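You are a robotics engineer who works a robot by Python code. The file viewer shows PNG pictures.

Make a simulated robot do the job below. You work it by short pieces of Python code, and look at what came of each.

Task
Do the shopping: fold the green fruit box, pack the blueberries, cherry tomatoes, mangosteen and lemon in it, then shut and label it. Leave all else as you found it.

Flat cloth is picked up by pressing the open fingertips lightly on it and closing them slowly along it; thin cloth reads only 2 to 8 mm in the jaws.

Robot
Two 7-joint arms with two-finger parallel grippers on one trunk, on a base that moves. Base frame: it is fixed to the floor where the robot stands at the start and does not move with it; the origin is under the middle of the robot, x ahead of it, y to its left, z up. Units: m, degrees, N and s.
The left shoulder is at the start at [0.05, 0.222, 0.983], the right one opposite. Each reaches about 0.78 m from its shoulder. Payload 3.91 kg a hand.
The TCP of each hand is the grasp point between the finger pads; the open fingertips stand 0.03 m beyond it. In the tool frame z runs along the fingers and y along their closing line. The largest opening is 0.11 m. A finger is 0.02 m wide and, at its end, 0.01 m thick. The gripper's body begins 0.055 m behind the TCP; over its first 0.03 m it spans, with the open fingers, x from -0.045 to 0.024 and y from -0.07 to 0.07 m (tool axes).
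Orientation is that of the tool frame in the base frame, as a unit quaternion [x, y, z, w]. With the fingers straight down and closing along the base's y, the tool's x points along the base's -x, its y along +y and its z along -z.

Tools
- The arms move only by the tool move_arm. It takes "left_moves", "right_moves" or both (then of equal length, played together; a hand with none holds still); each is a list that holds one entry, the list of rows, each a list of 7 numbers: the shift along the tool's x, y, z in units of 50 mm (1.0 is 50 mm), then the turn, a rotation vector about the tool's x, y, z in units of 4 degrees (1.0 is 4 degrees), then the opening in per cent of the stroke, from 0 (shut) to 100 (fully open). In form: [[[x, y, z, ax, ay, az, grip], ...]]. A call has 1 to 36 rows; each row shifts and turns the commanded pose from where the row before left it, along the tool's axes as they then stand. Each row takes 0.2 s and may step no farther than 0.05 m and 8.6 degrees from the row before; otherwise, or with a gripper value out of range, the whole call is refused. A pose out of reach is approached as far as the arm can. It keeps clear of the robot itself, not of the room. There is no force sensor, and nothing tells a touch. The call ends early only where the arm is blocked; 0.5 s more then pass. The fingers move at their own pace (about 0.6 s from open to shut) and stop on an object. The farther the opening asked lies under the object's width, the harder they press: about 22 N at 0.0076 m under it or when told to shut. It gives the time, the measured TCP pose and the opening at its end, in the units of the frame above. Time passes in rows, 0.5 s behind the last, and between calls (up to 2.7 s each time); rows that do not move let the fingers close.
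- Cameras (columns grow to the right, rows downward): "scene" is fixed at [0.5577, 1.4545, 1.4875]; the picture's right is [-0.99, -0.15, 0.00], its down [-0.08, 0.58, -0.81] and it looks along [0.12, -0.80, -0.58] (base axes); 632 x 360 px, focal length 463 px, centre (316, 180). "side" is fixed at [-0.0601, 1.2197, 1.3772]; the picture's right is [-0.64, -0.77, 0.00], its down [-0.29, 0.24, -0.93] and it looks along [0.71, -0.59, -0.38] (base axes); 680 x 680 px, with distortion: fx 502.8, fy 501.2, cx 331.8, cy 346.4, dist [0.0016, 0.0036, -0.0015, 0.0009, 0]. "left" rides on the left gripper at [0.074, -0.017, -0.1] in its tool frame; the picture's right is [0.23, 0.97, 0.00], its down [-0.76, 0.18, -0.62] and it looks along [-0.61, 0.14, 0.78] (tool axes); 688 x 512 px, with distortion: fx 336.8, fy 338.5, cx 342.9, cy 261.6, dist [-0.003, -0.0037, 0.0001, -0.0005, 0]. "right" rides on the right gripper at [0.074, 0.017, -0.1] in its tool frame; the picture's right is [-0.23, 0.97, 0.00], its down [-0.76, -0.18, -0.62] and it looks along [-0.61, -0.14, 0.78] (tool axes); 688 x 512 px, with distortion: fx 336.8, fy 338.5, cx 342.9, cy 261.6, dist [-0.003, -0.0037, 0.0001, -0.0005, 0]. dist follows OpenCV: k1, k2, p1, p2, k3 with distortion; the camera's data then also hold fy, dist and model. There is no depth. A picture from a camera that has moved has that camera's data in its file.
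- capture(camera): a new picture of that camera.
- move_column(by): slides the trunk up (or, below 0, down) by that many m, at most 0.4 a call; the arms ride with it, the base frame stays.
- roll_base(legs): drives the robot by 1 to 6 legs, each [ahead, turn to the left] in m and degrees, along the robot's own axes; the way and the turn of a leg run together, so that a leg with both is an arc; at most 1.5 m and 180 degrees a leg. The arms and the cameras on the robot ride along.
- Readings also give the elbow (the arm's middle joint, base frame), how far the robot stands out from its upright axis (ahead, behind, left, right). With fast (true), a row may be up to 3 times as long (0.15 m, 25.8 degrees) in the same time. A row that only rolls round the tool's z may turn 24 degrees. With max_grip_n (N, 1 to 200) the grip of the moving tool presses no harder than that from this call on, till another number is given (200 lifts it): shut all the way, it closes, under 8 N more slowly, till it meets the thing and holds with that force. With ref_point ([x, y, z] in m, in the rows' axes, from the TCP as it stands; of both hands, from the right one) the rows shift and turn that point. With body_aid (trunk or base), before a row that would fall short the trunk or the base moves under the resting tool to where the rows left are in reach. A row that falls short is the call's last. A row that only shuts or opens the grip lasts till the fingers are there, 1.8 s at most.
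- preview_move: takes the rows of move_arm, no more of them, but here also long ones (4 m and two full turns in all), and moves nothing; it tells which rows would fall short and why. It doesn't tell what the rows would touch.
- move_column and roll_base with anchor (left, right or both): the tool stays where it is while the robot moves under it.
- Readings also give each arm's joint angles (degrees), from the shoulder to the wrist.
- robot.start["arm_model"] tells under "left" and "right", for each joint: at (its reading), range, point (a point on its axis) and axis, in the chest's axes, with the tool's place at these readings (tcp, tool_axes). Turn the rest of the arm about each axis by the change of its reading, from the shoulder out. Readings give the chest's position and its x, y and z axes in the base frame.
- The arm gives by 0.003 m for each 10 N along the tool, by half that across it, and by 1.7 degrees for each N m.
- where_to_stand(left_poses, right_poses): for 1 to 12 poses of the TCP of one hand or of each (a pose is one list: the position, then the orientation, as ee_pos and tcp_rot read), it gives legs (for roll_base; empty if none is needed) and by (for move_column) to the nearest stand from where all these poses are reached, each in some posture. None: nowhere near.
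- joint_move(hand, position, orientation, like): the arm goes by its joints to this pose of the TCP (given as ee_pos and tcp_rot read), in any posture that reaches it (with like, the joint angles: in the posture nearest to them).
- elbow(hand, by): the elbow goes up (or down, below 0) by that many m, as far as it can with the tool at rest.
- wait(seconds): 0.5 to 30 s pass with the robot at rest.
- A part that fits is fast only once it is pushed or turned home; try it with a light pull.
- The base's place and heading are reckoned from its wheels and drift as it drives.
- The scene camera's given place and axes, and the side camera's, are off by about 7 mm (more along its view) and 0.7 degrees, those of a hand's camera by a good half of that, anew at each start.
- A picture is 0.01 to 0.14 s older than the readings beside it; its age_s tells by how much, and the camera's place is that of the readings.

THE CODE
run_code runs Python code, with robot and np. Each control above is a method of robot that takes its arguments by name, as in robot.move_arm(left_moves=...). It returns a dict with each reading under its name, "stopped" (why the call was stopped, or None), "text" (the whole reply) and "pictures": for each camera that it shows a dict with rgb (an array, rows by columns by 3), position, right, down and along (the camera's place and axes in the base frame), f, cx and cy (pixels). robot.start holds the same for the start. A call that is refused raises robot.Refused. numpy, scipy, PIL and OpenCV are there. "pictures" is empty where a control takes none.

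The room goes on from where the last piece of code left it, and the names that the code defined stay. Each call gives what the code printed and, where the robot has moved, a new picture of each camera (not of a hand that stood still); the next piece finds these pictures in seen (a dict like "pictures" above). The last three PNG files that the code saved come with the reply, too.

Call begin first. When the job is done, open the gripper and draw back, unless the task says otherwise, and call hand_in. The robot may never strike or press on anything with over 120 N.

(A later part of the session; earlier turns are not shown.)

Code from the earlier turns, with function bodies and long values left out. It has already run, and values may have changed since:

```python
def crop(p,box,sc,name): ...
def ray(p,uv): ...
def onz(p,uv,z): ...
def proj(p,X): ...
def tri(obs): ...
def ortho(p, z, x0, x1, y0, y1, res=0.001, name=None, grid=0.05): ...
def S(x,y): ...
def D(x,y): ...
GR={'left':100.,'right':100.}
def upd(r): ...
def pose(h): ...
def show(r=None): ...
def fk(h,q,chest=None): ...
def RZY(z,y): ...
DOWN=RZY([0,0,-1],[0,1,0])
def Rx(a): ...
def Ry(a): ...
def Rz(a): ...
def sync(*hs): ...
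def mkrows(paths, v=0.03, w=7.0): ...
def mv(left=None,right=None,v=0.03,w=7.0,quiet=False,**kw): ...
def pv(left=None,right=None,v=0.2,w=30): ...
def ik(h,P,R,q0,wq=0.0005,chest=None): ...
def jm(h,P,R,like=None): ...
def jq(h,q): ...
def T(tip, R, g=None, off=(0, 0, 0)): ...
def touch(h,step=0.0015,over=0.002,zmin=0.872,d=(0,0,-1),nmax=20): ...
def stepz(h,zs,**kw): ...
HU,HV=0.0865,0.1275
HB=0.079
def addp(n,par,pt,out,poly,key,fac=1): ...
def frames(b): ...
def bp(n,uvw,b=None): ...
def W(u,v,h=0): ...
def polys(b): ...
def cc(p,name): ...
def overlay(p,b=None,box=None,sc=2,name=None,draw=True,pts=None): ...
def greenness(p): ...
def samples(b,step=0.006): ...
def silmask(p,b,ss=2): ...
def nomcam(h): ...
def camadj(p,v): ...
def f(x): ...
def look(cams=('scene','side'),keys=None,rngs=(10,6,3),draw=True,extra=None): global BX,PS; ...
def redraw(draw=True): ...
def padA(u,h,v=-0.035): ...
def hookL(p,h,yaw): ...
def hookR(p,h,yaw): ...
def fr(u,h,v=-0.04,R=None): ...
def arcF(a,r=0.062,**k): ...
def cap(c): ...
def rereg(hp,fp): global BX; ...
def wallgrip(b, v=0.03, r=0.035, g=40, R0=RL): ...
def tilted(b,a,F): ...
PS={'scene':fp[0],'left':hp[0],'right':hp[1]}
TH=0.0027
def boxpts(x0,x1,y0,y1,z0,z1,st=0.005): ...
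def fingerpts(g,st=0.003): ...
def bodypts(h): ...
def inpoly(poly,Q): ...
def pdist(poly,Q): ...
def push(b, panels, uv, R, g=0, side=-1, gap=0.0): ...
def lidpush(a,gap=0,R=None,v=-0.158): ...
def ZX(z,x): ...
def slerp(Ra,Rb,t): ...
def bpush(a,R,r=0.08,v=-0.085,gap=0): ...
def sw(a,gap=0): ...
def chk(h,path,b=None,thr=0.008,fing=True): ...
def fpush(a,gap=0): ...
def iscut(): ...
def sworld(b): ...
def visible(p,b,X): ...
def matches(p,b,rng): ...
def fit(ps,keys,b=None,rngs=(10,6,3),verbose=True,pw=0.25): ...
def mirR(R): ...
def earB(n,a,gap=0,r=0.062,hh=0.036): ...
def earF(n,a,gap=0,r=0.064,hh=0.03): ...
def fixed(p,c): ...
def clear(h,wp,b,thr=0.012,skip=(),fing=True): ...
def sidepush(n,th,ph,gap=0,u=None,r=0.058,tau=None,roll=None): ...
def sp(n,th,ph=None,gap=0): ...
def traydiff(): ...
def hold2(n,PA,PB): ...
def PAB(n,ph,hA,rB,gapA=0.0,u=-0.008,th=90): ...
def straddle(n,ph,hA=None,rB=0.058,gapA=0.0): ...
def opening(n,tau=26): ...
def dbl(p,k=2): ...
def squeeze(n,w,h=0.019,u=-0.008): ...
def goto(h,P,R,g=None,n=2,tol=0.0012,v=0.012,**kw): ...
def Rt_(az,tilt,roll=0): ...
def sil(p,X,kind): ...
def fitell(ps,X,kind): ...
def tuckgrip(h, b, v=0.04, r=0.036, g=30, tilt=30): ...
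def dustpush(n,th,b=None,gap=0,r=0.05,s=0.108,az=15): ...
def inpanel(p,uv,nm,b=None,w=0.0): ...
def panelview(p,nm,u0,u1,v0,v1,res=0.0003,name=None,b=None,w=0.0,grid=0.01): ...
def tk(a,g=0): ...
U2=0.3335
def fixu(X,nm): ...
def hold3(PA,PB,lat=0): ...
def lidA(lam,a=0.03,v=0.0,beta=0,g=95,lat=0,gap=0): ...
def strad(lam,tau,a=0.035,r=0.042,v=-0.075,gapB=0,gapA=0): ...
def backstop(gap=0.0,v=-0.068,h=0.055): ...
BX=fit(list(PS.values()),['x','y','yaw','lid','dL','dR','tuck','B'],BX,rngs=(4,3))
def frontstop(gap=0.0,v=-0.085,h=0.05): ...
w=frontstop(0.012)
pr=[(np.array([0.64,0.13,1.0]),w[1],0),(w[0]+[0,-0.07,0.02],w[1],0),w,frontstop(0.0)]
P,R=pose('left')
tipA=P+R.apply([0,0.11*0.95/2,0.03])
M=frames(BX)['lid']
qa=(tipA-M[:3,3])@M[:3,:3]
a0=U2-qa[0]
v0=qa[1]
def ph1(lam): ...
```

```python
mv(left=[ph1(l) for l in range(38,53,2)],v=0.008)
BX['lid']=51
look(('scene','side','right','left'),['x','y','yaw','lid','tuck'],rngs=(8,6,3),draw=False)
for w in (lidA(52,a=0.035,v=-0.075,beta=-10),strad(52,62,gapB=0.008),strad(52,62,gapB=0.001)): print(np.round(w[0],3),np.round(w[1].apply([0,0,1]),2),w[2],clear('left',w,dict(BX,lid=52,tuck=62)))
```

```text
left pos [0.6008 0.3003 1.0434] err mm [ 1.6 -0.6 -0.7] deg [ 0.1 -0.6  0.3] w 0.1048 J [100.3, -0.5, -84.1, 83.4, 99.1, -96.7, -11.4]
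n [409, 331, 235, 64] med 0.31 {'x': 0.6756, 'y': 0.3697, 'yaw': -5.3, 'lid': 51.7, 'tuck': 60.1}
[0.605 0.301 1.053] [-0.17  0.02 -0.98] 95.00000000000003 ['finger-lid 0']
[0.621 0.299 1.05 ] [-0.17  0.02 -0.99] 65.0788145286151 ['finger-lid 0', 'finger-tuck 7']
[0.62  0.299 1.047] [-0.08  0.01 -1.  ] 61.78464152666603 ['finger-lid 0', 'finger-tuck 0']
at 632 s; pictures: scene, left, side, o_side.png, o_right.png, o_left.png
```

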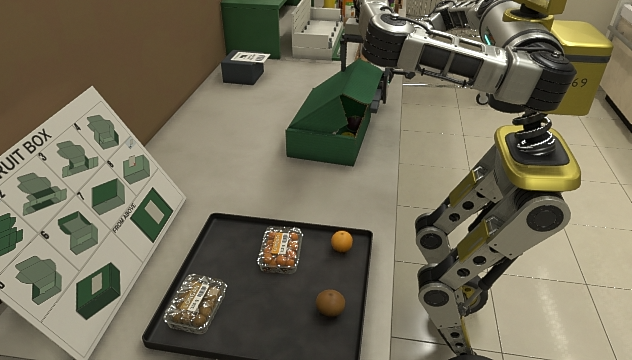

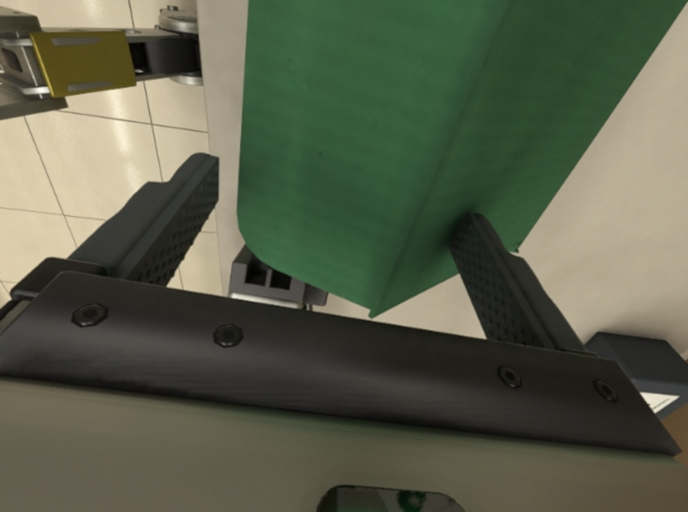

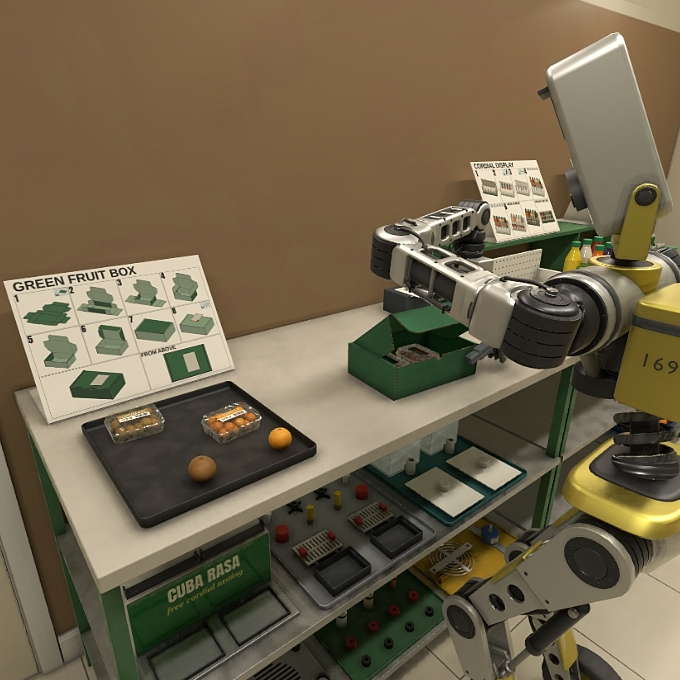

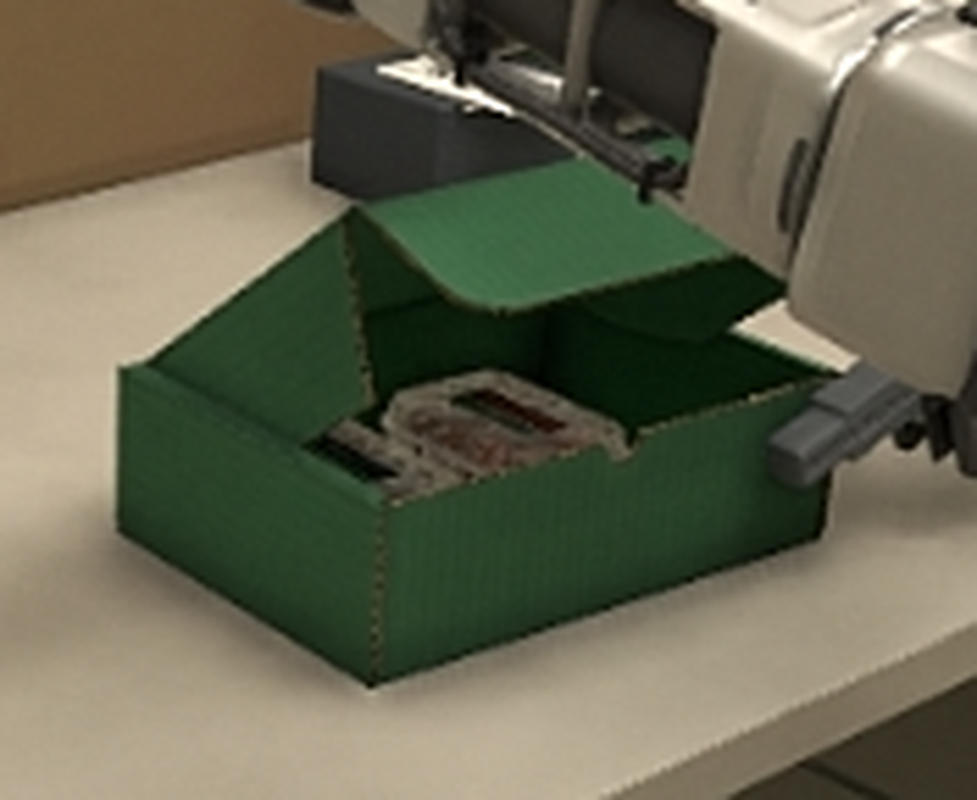

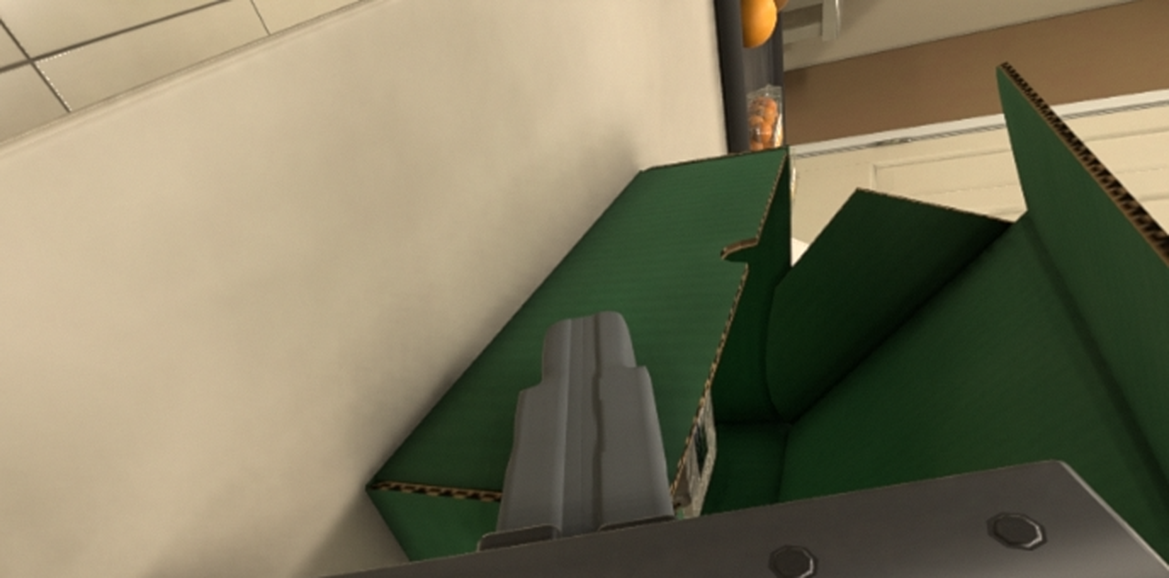

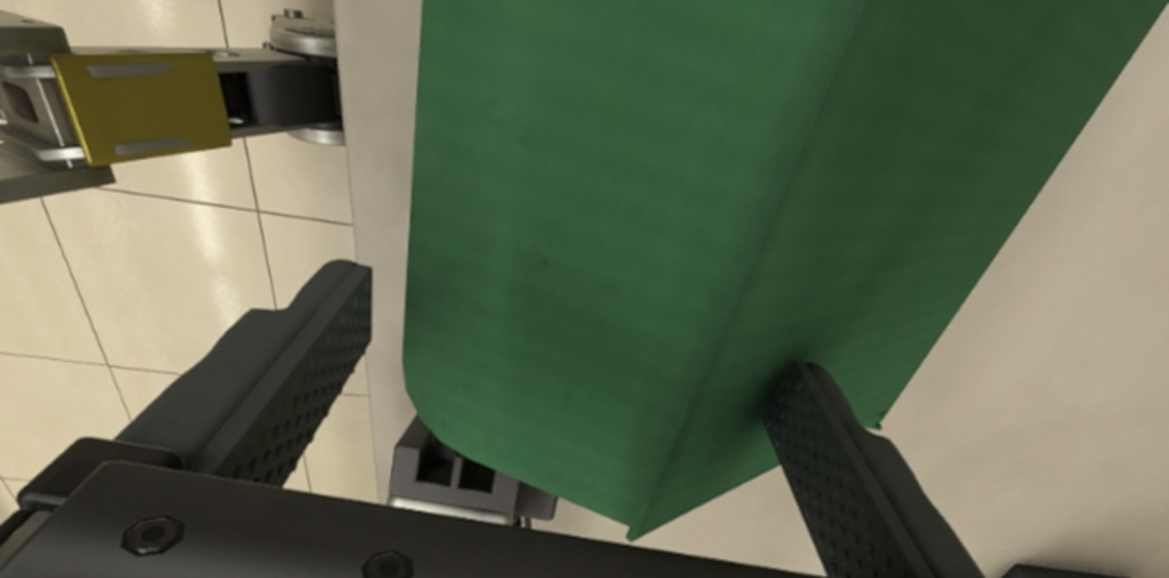

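```python
mv(left=dbl([lidA(52,a=0.035,v=-0.075,beta=-5),lidA(52,a=0.035,v=-0.075,beta=-11),lidA(52,a=0.035,v=-0.075,beta=-11,g=85),lidA(52,a=0.035,v=-0.075,beta=-11,g=75),strad(52,61,gapB=0.008),strad(52,61,gapB=0.001)]),v=0.006,w=4,max_grip_n=22)
w=backstop(0.012); ey=Rz(BX['yaw']).apply([0,1,0])
pr=[frontstop(0.008),(frontstop(0.008)[0]-ey*0.085+[0,0,0.015],w[1],0),(w[0]-ey*0.10+[0,0,0.015],w[1],0),w]
chk('right',pr,dict(BX,lid=52)); pv(right=pr)
mv(right=pr,v=0.025)
look(('scene','side','right','left'),['x','y','yaw','lid','tuck'],rngs=(6,3))
```

```text
left pos [0.6218 0.2983 1.0459] err mm [ 1.6 -1.2 -1.2] deg [0.2 0.  0.3] w 0.0685 J [99.8, -3.6, -84.0, 71.9, 102.7, -100.0, -19.3]
 chk right 0 [0.56  0.267 0.912] ['finger-F 6', 'finger-sR 8']
 chk right 1 [0.558 0.25  0.915] ['finger-F 6', 'finger-sR 8']
 chk right 2 [0.557 0.233 0.918] ['finger-F 7']
every row is in reach
right pos [0.7751 0.2624 0.9145] err mm [-0.8 -1.3 -3. ] deg [-0.2  0.4  0.3] w 0.0 J [61.3, 37.6, -68.7, 62.0, 140.0, -61.0, 2.4]
n [427, 369, 11, 62] med 0.28 {'x': 0.6759, 'y': 0.3692, 'yaw': -5.0, 'lid': 51.9, 'tuck': 58.7}
at 639 s; pictures: scene, right, left, side, o_side.png, o_right.png, o_left.png
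```

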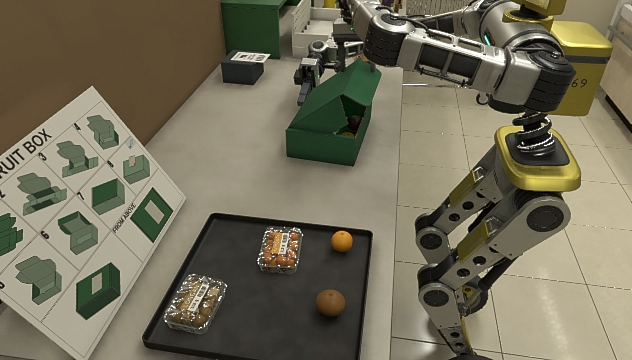

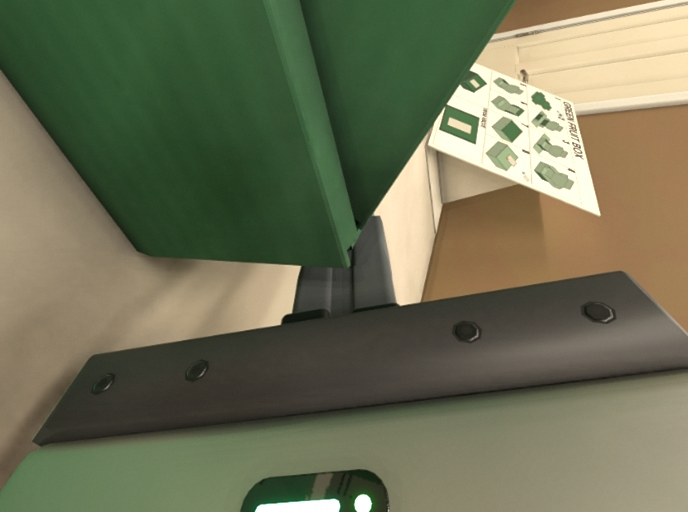

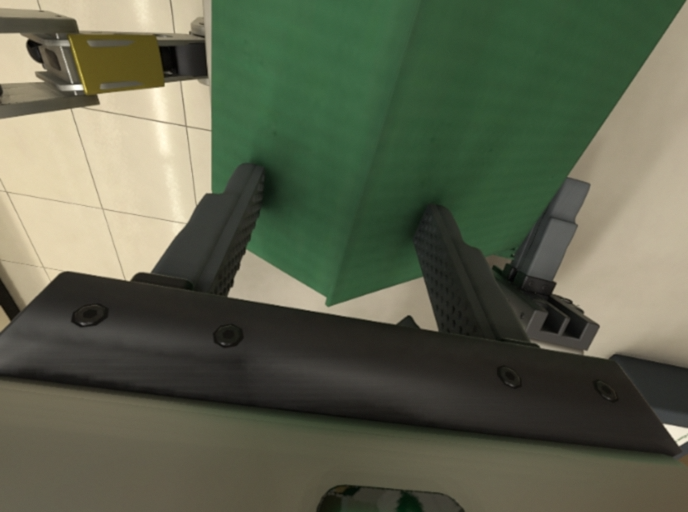

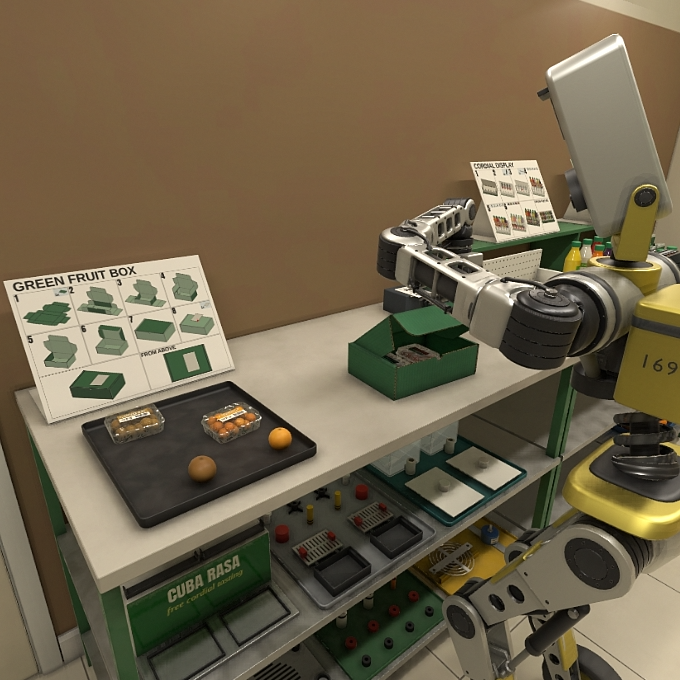

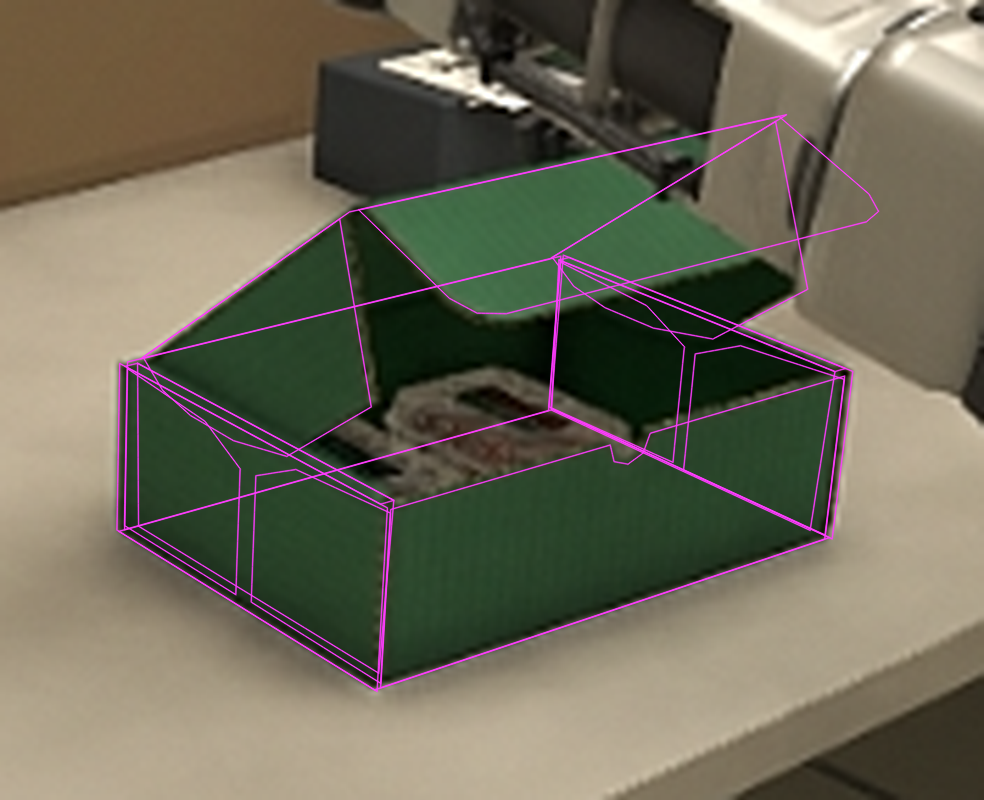

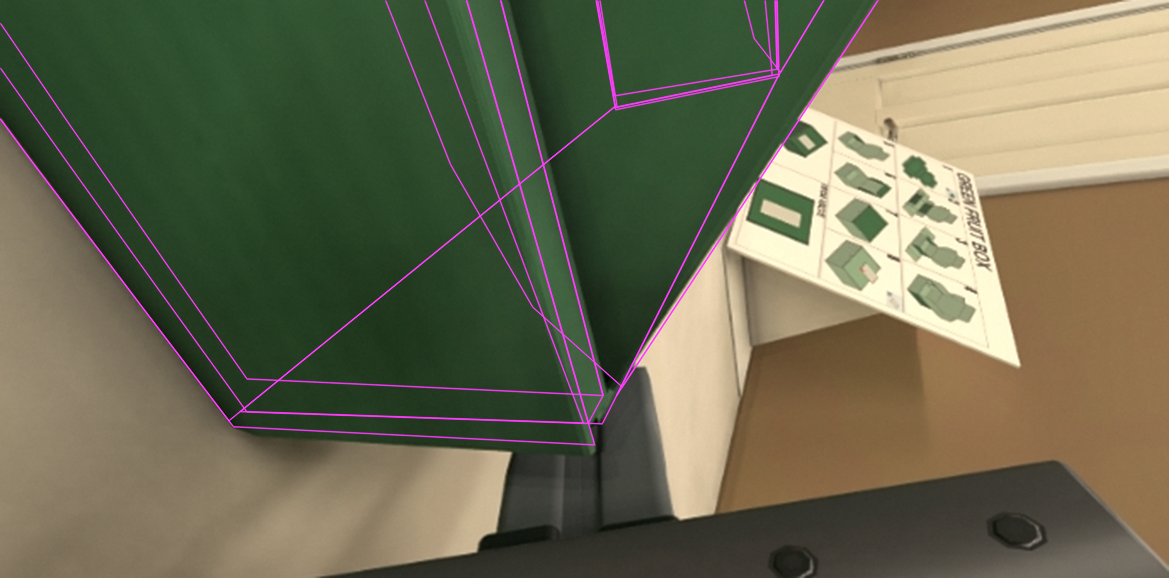

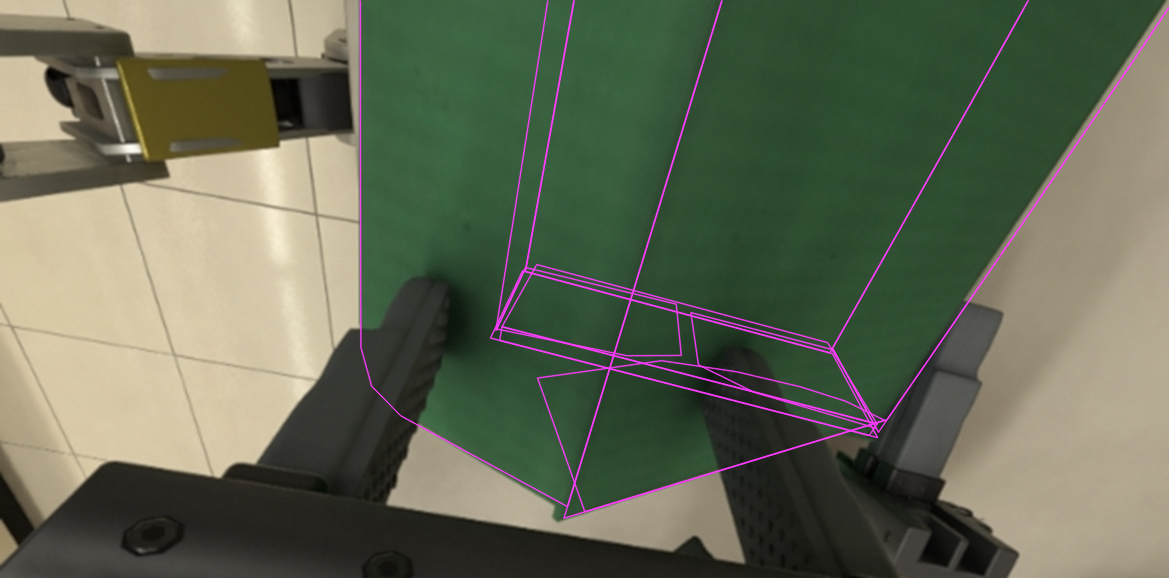

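```python
w=backstop(0.0005); goto('right',w[0],w[1],0,v=0.005)
pth=[strad(l,t) for l,t in [(52,70),(52.5,78),(53,85),(53.5,92),(54,99),(55,106)]]
print([round(w[2]*1.1,1) for w in pth])
mv(left=dbl(pth),v=0.02,w=8)
BX.update(lid=55,tuck=104)
look(('scene','side','right','left'),['x','y','yaw','lid','tuck'],rngs=(10,6,3))
def tipinfo(): 
    t=bp('tuck',(U2+0.07,0,0)); M=frames(BX)['base']; q=(t-M[:3,3])@M[:3,:3]; print('tuck tip u,h',np.round(q[[0,2]],4),'rho',round(float(np.hypot(q[0]-HU,q[2]-HB)),4))
tipinfo(); redraw(); overlay(PS['scene'],BX,(270,40,400,180),6,'o_right.png')  ;
```

```text
right [0.7655 0.2648 0.9141] [ 0.1 -0.1 -3.4] 0.0
[np.float64(64.7), np.float64(61.7), np.float64(58.8), np.float64(55.7), np.float64(52.3), np.float64(48.8)]
left pos [0.6133 0.2979 1.0259] err mm [ 0.  -1.4  0.2] deg [-0.2  0.4  0.1] w 0.0497 J [103.9, 1.9, -91.5, 99.5, 79.4, -86.9, 2.0]
n [406, 402, 37, 118] med 0.3 {'x': 0.6764, 'y': 0.3688, 'yaw': -5.0, 'lid': 55.8, 'tuck': 104.5}
tuck tip u,h [-0.0761  0.1077] rho 0.1651
at 644 s; pictures: scene, right, left, side, o_side.png, o_left.png, o_right.png
```

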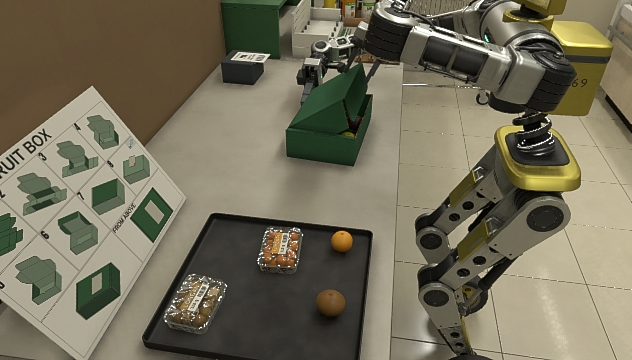

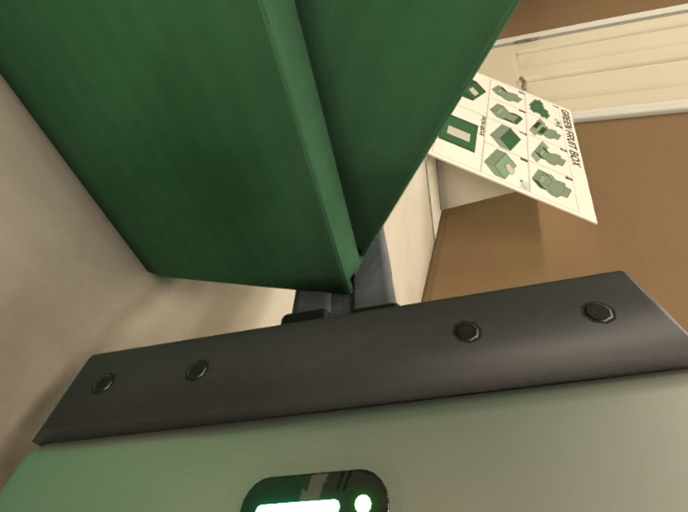

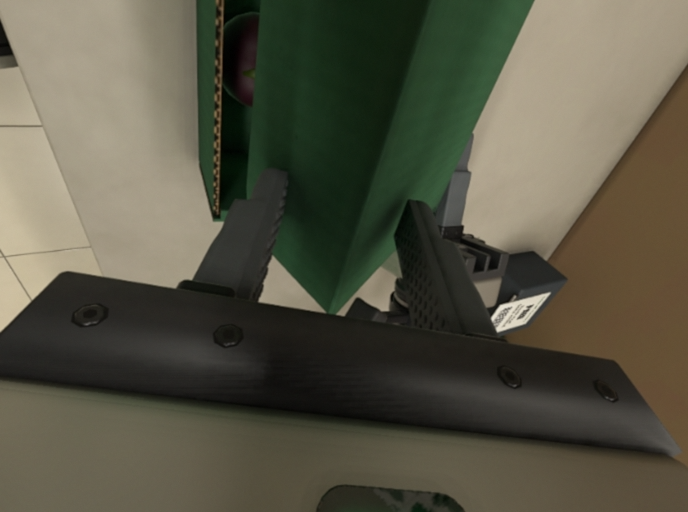

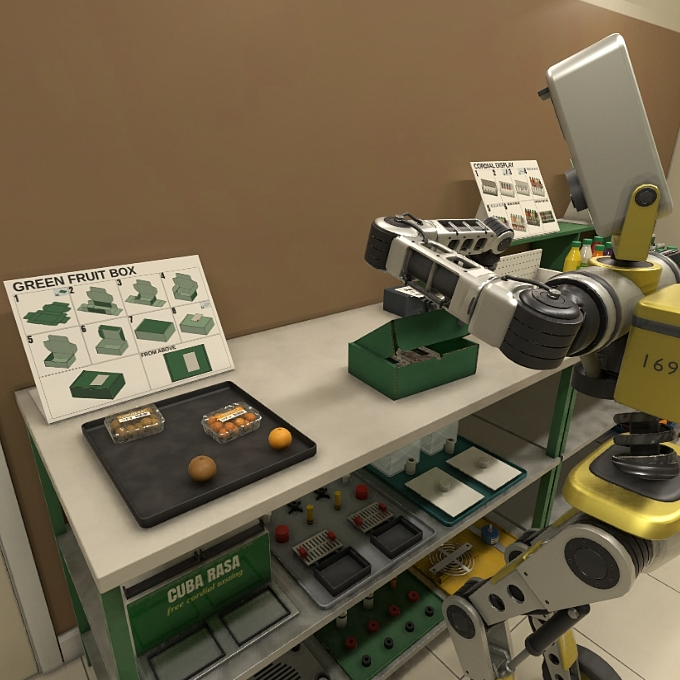

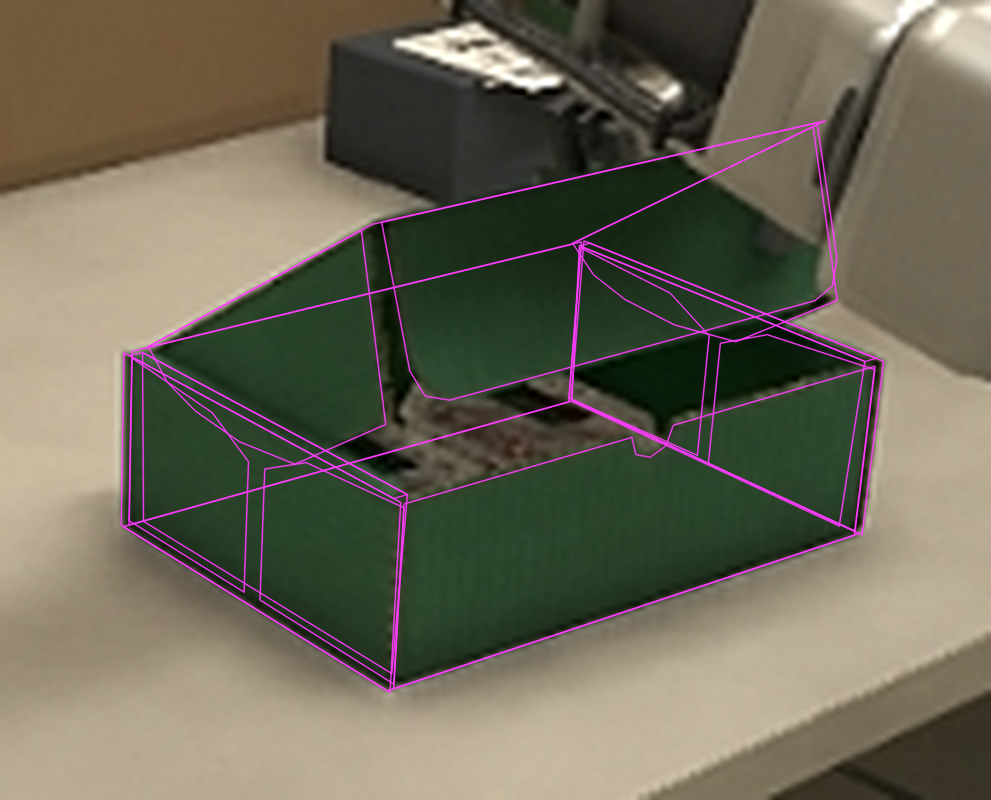

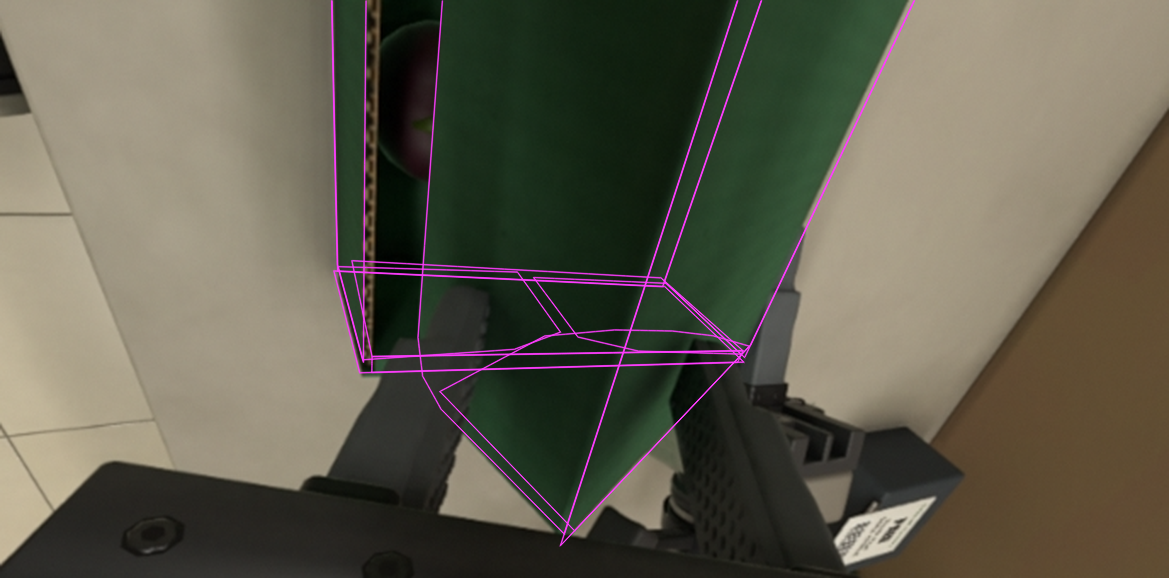

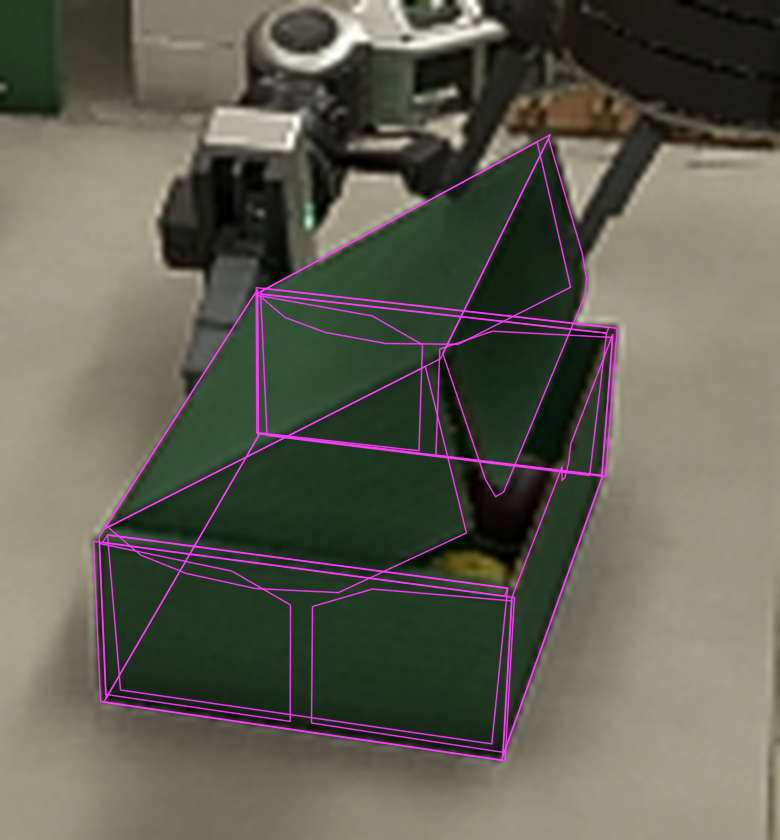

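```python
g0=GR['left']
def st2(l): 
    w=strad(l,106.5); return (w[0],w[1],g0)
mv(left=[st2(l) for l in (56,57.5,59,60.5,62,63.5,64.5)],v=0.02,w=8)
BX.update(lid=65)
look(('scene','side','right','left'),['x','y','yaw','lid','tuck','F'],rngs=(6,3),draw=False); tipinfo()
overlay(PS['scene'],BX,(270,40,400,180),6,'o_right.png',draw=False)  ;
```

```text
left pos [0.6014 0.2999 1.0001] err mm [ 1.3 -0.3 -0.6] deg [0.2 0.1 0.1] w 0.0501 J [104.4, 0.6, -97.9, 108.1, 67.7, -85.4, 13.7]
n [415, 481, 68, 110] med 0.31 {'x': 0.6763, 'y': 0.3695, 'yaw': -5.0, 'lid': 63.4, 'tuck': 102.6, 'F': 92.5}
tuck tip u,h [-0.0806  0.0864] rho 0.1673
at 646 s; pictures: scene, left, side, o_side.png, o_left.png, o_right.png
```

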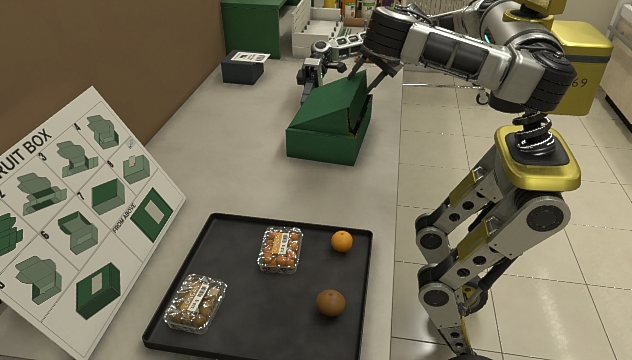

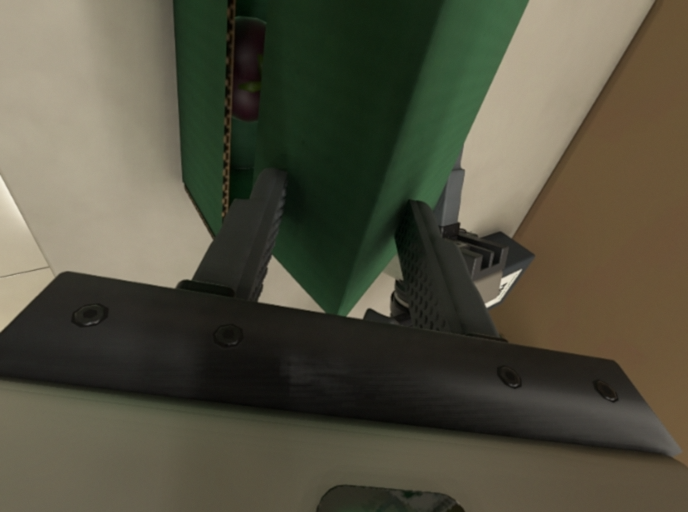

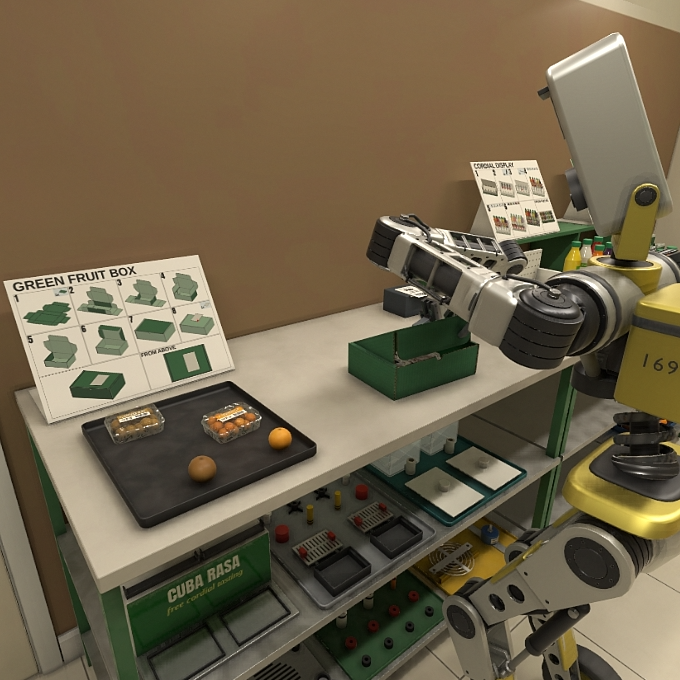

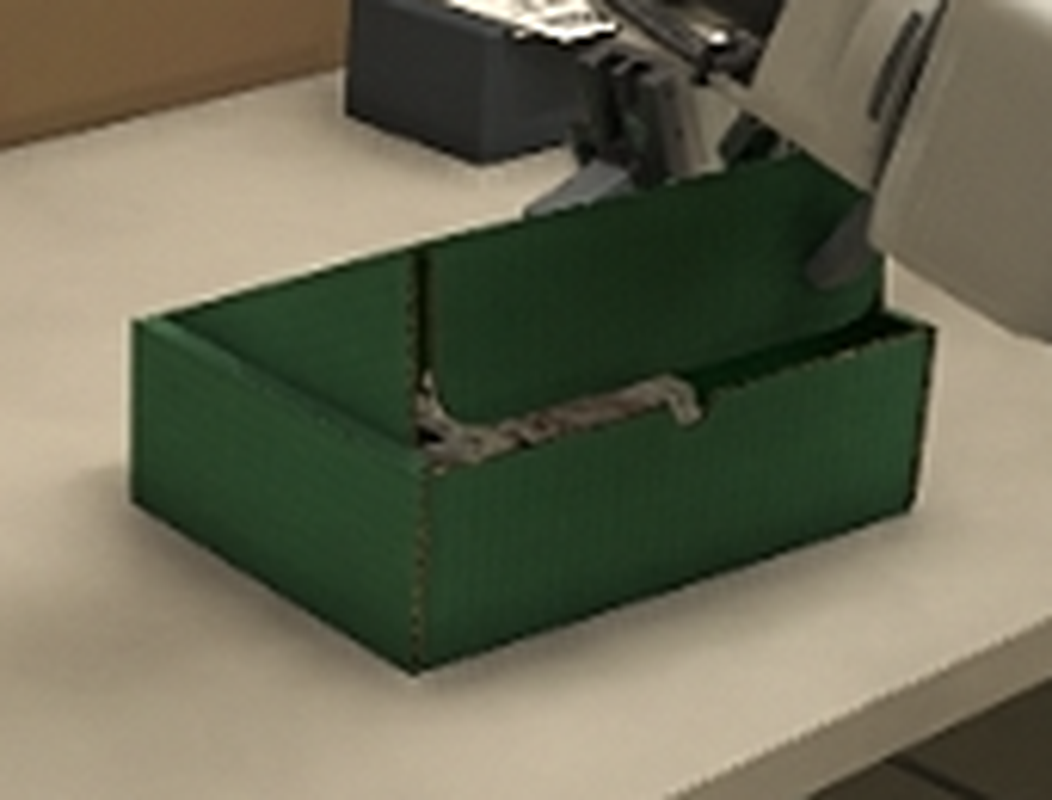

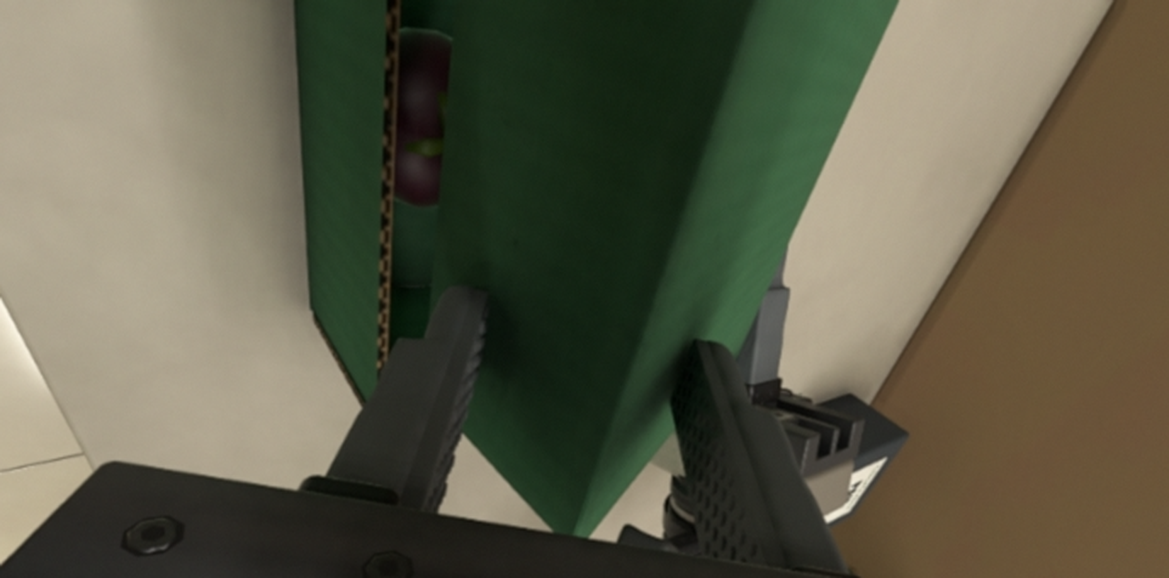

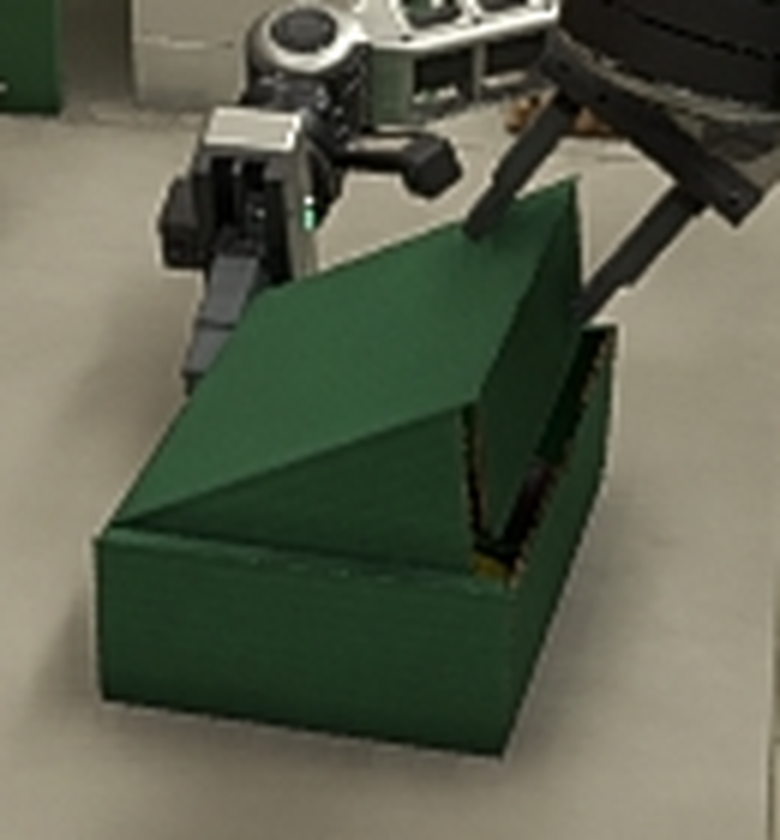

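```python
BX['F']=91
w=strad(64.5,112.5); g0=GR['left']-3.0
print(w[2],g0)
def st2(l): 
    w=strad(l,112.5); return (w[0],w[1],g0)
mv(left=dbl([st2(64.5)],3),v=0.02,w=8)
BX.update(tuck=108)
look(('scene','side','right','left'),['x','y','yaw','lid','tuck','F'],rngs=(6,3),draw=False); tipinfo()
mv(left=dbl([st2(l) for l in (65.5,66.5,67.5,68.5,69.5)]),v=0.02,w=8)
BX.update(lid=69)
look(('scene','side','right','left'),['x','y','yaw','lid','tuck'],rngs=(6,3),draw=False); tipinfo()
overlay(PS['scene'],BX,(270,40,400,180),6,'o_right.png',draw=False)  ;
```

```text
41.271377078102056 41.37930217669644
left pos [0.6023 0.2999 0.9971] err mm [ 1.7 -0.9 -2.2] deg [ 0.  -0.3  0.2] w 0.0473 J [104.7, 0.0, -99.6, 110.2, 63.2, -86.0, 17.2]
n [413, 475, 68, 121] med 0.25 {'x': 0.6756, 'y': 0.3694, 'yaw': -5.2, 'lid': 63.1, 'tuck': 111.0, 'F': 92.0}
tuck tip u,h [-0.0705  0.0853] rho 0.1571
left pos [0.5949 0.3013 0.9851] err mm [ 0.5 -0.2 -0.3] deg [0.1 0.1 0.2] w 0.0467 J [104.0, -1.6, -102.9, 113.2, 56.8, -87.3, 23.1]
n [400, 420, 69, 117] med 0.39 {'x': 0.6759, 'y': 0.3696, 'yaw': -5.0, 'lid': 69.2, 'tuck': 112.8}
tuck tip u,h [-0.0681  0.0687] rho 0.1549
at 649 s; pictures: scene, left, side, o_side.png, o_left.png, o_right.png
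```

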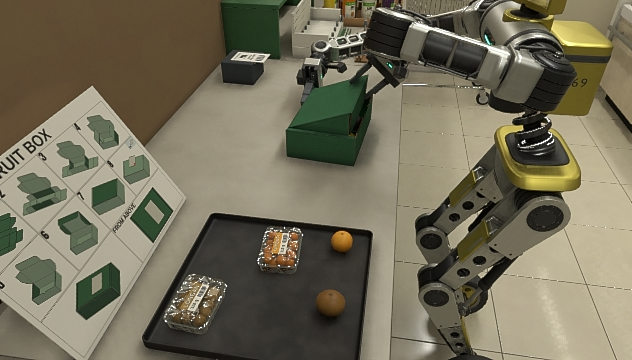

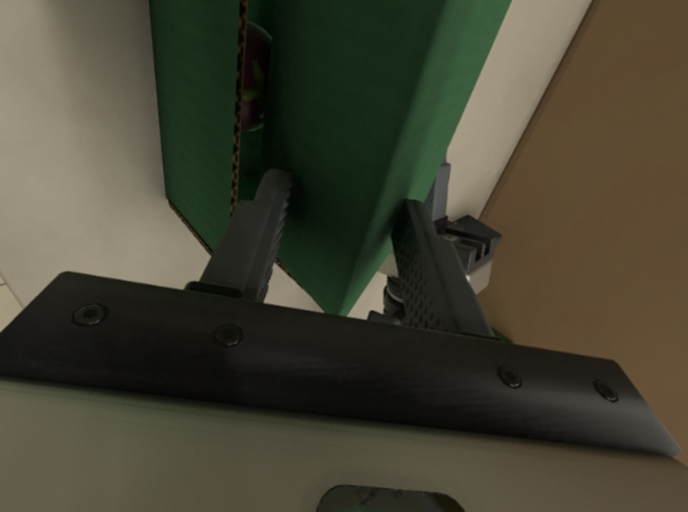

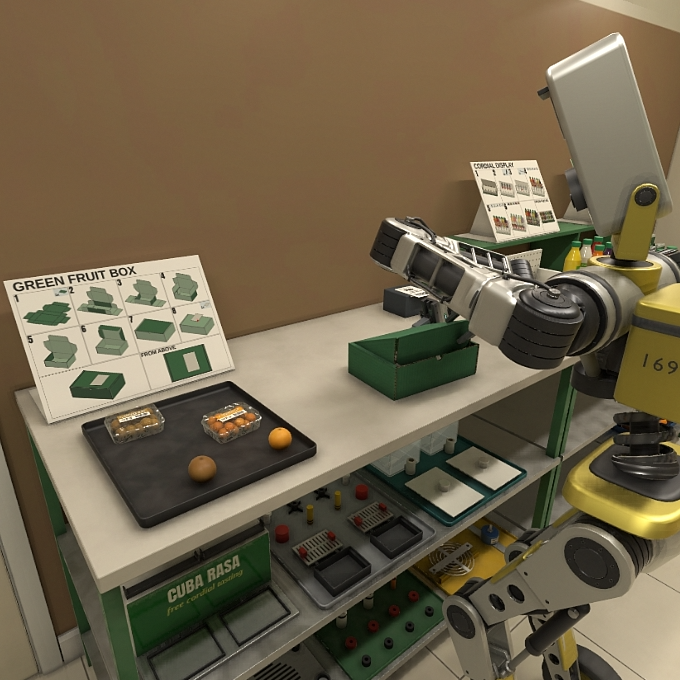

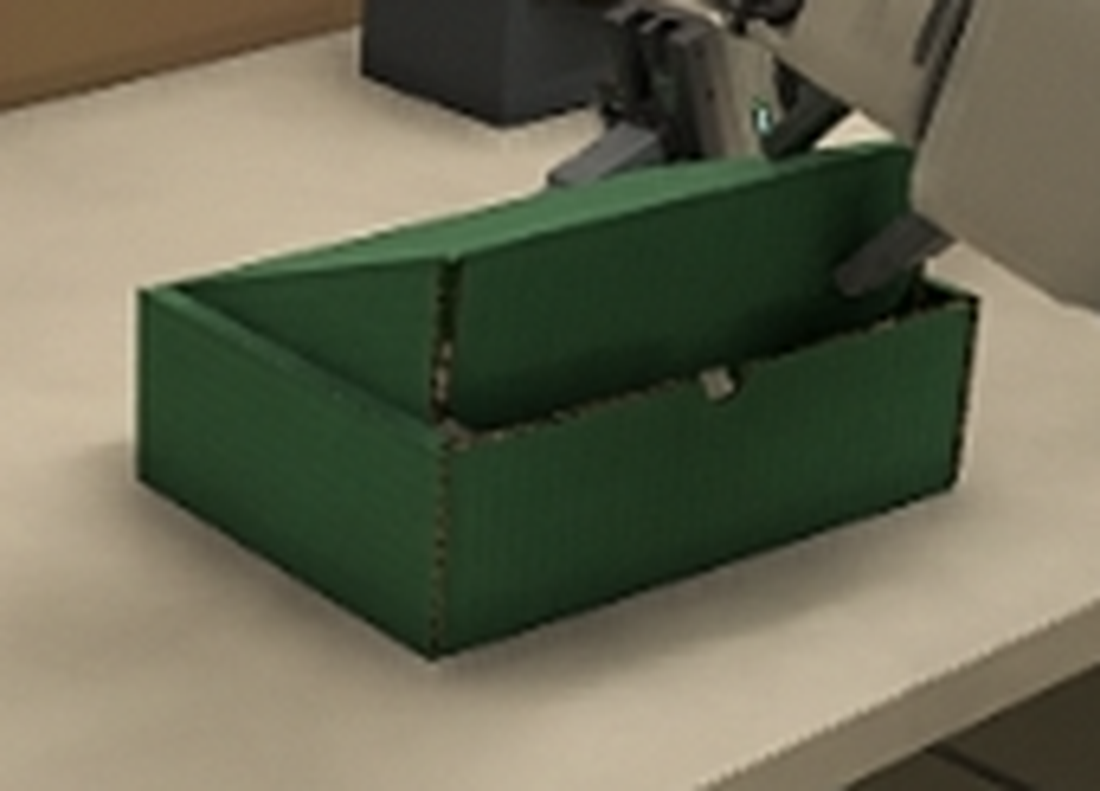

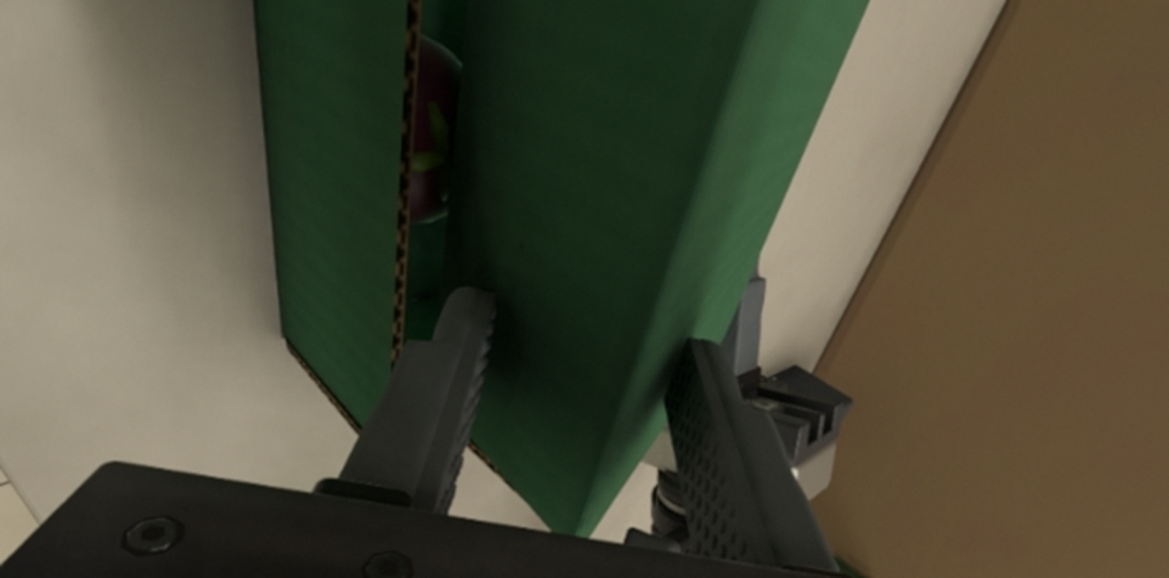

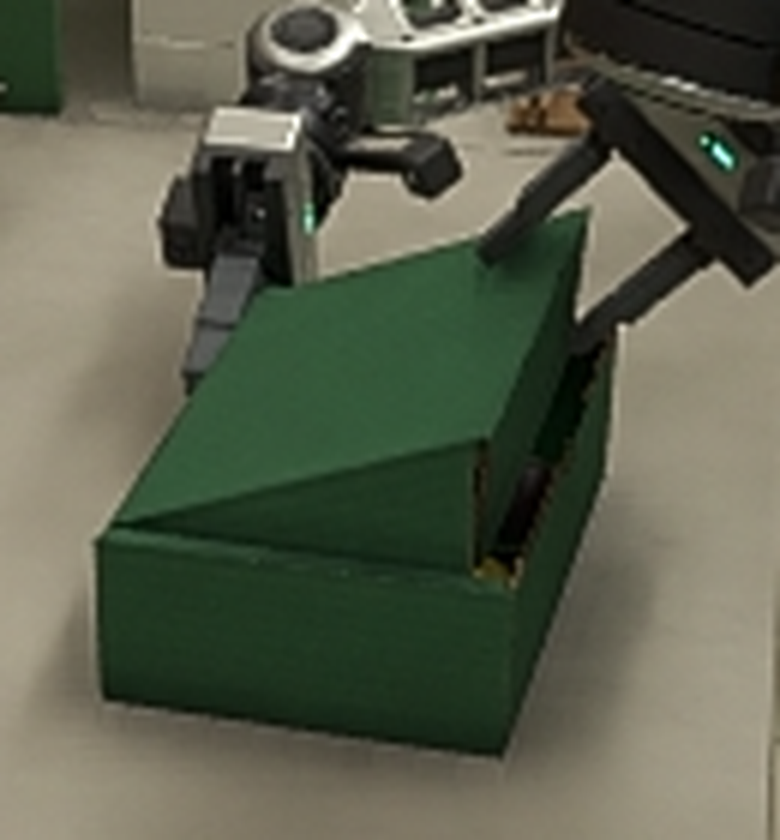

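```python
b=dict(BX,lid=72,tuck=104); PA=bp('lid',(U2-0.035,-0.075,-TH/2),b); PB=bp('tuck',(U2+0.042,-0.075,-TH/2),b); eu=Rz(BX['yaw']).apply([1,0,0])
pth=[st2(70.5),strad(71.3,106),hold3(PA,PB-eu*0.005+[0,0,0.002]),hold3(PA,PB-eu*0.012+[0,0,0.005]),hold3(PA,PB-eu*0.022+[0,0,0.010]),hold3(PA,PB-eu*0.035+[0,0,0.018]),hold3(PA,PB-eu*0.048+[0,0,0.028])]
for w in pth: print(np.round(w[0],3),round(w[2]),clear('left',w,b,0.008))
mv(left=dbl(pth),v=0.01,w=5)
BX.update(lid=72,tuck=101)
look(('scene','side','right','left'),['x','y','yaw','lid','tuck','F'],rngs=(6,3),draw=False); tipinfo()
overlay(PS['scene'],BX,(270,40,400,180),6,'o_right.png',draw=False)  ;
```

```text
[0.594 0.302 0.983] 41 ['finger-lid 2', 'finger-tuck 0']
[0.592 0.302 0.982] 44 ['finger-lid 1', 'finger-tuck 0']
[0.591 0.302 0.983] 48 ['finger-lid 0', 'finger-tuck 4']
[0.591 0.302 0.986] 52 ['finger-lid 0']
[0.59  0.302 0.991] 58 ['finger-lid 0']
[0.588 0.302 0.996] 68 ['finger-lid 0']
[0.586 0.302 1.001] 78 ['finger-lid 0']
left pos [0.5871 0.3014 1.0006] err mm [ 1.5 -0.9 -0.8] deg [-0.1 -0.3  0.4] w 0.0862 J [98.5, 0.9, -89.0, 90.8, 95.4, -90.6, -6.3]
n [414, 346, 81, 105] med 0.44 {'x': 0.6751, 'y': 0.37, 'yaw': -5.6, 'lid': 71.6, 'tuck': 99.0, 'F': 91.7}
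tuck tip u,h [-0.0843  0.0628] rho 0.1716
at 653 s; pictures: scene, left, side, o_side.png, o_left.png, o_right.png
```

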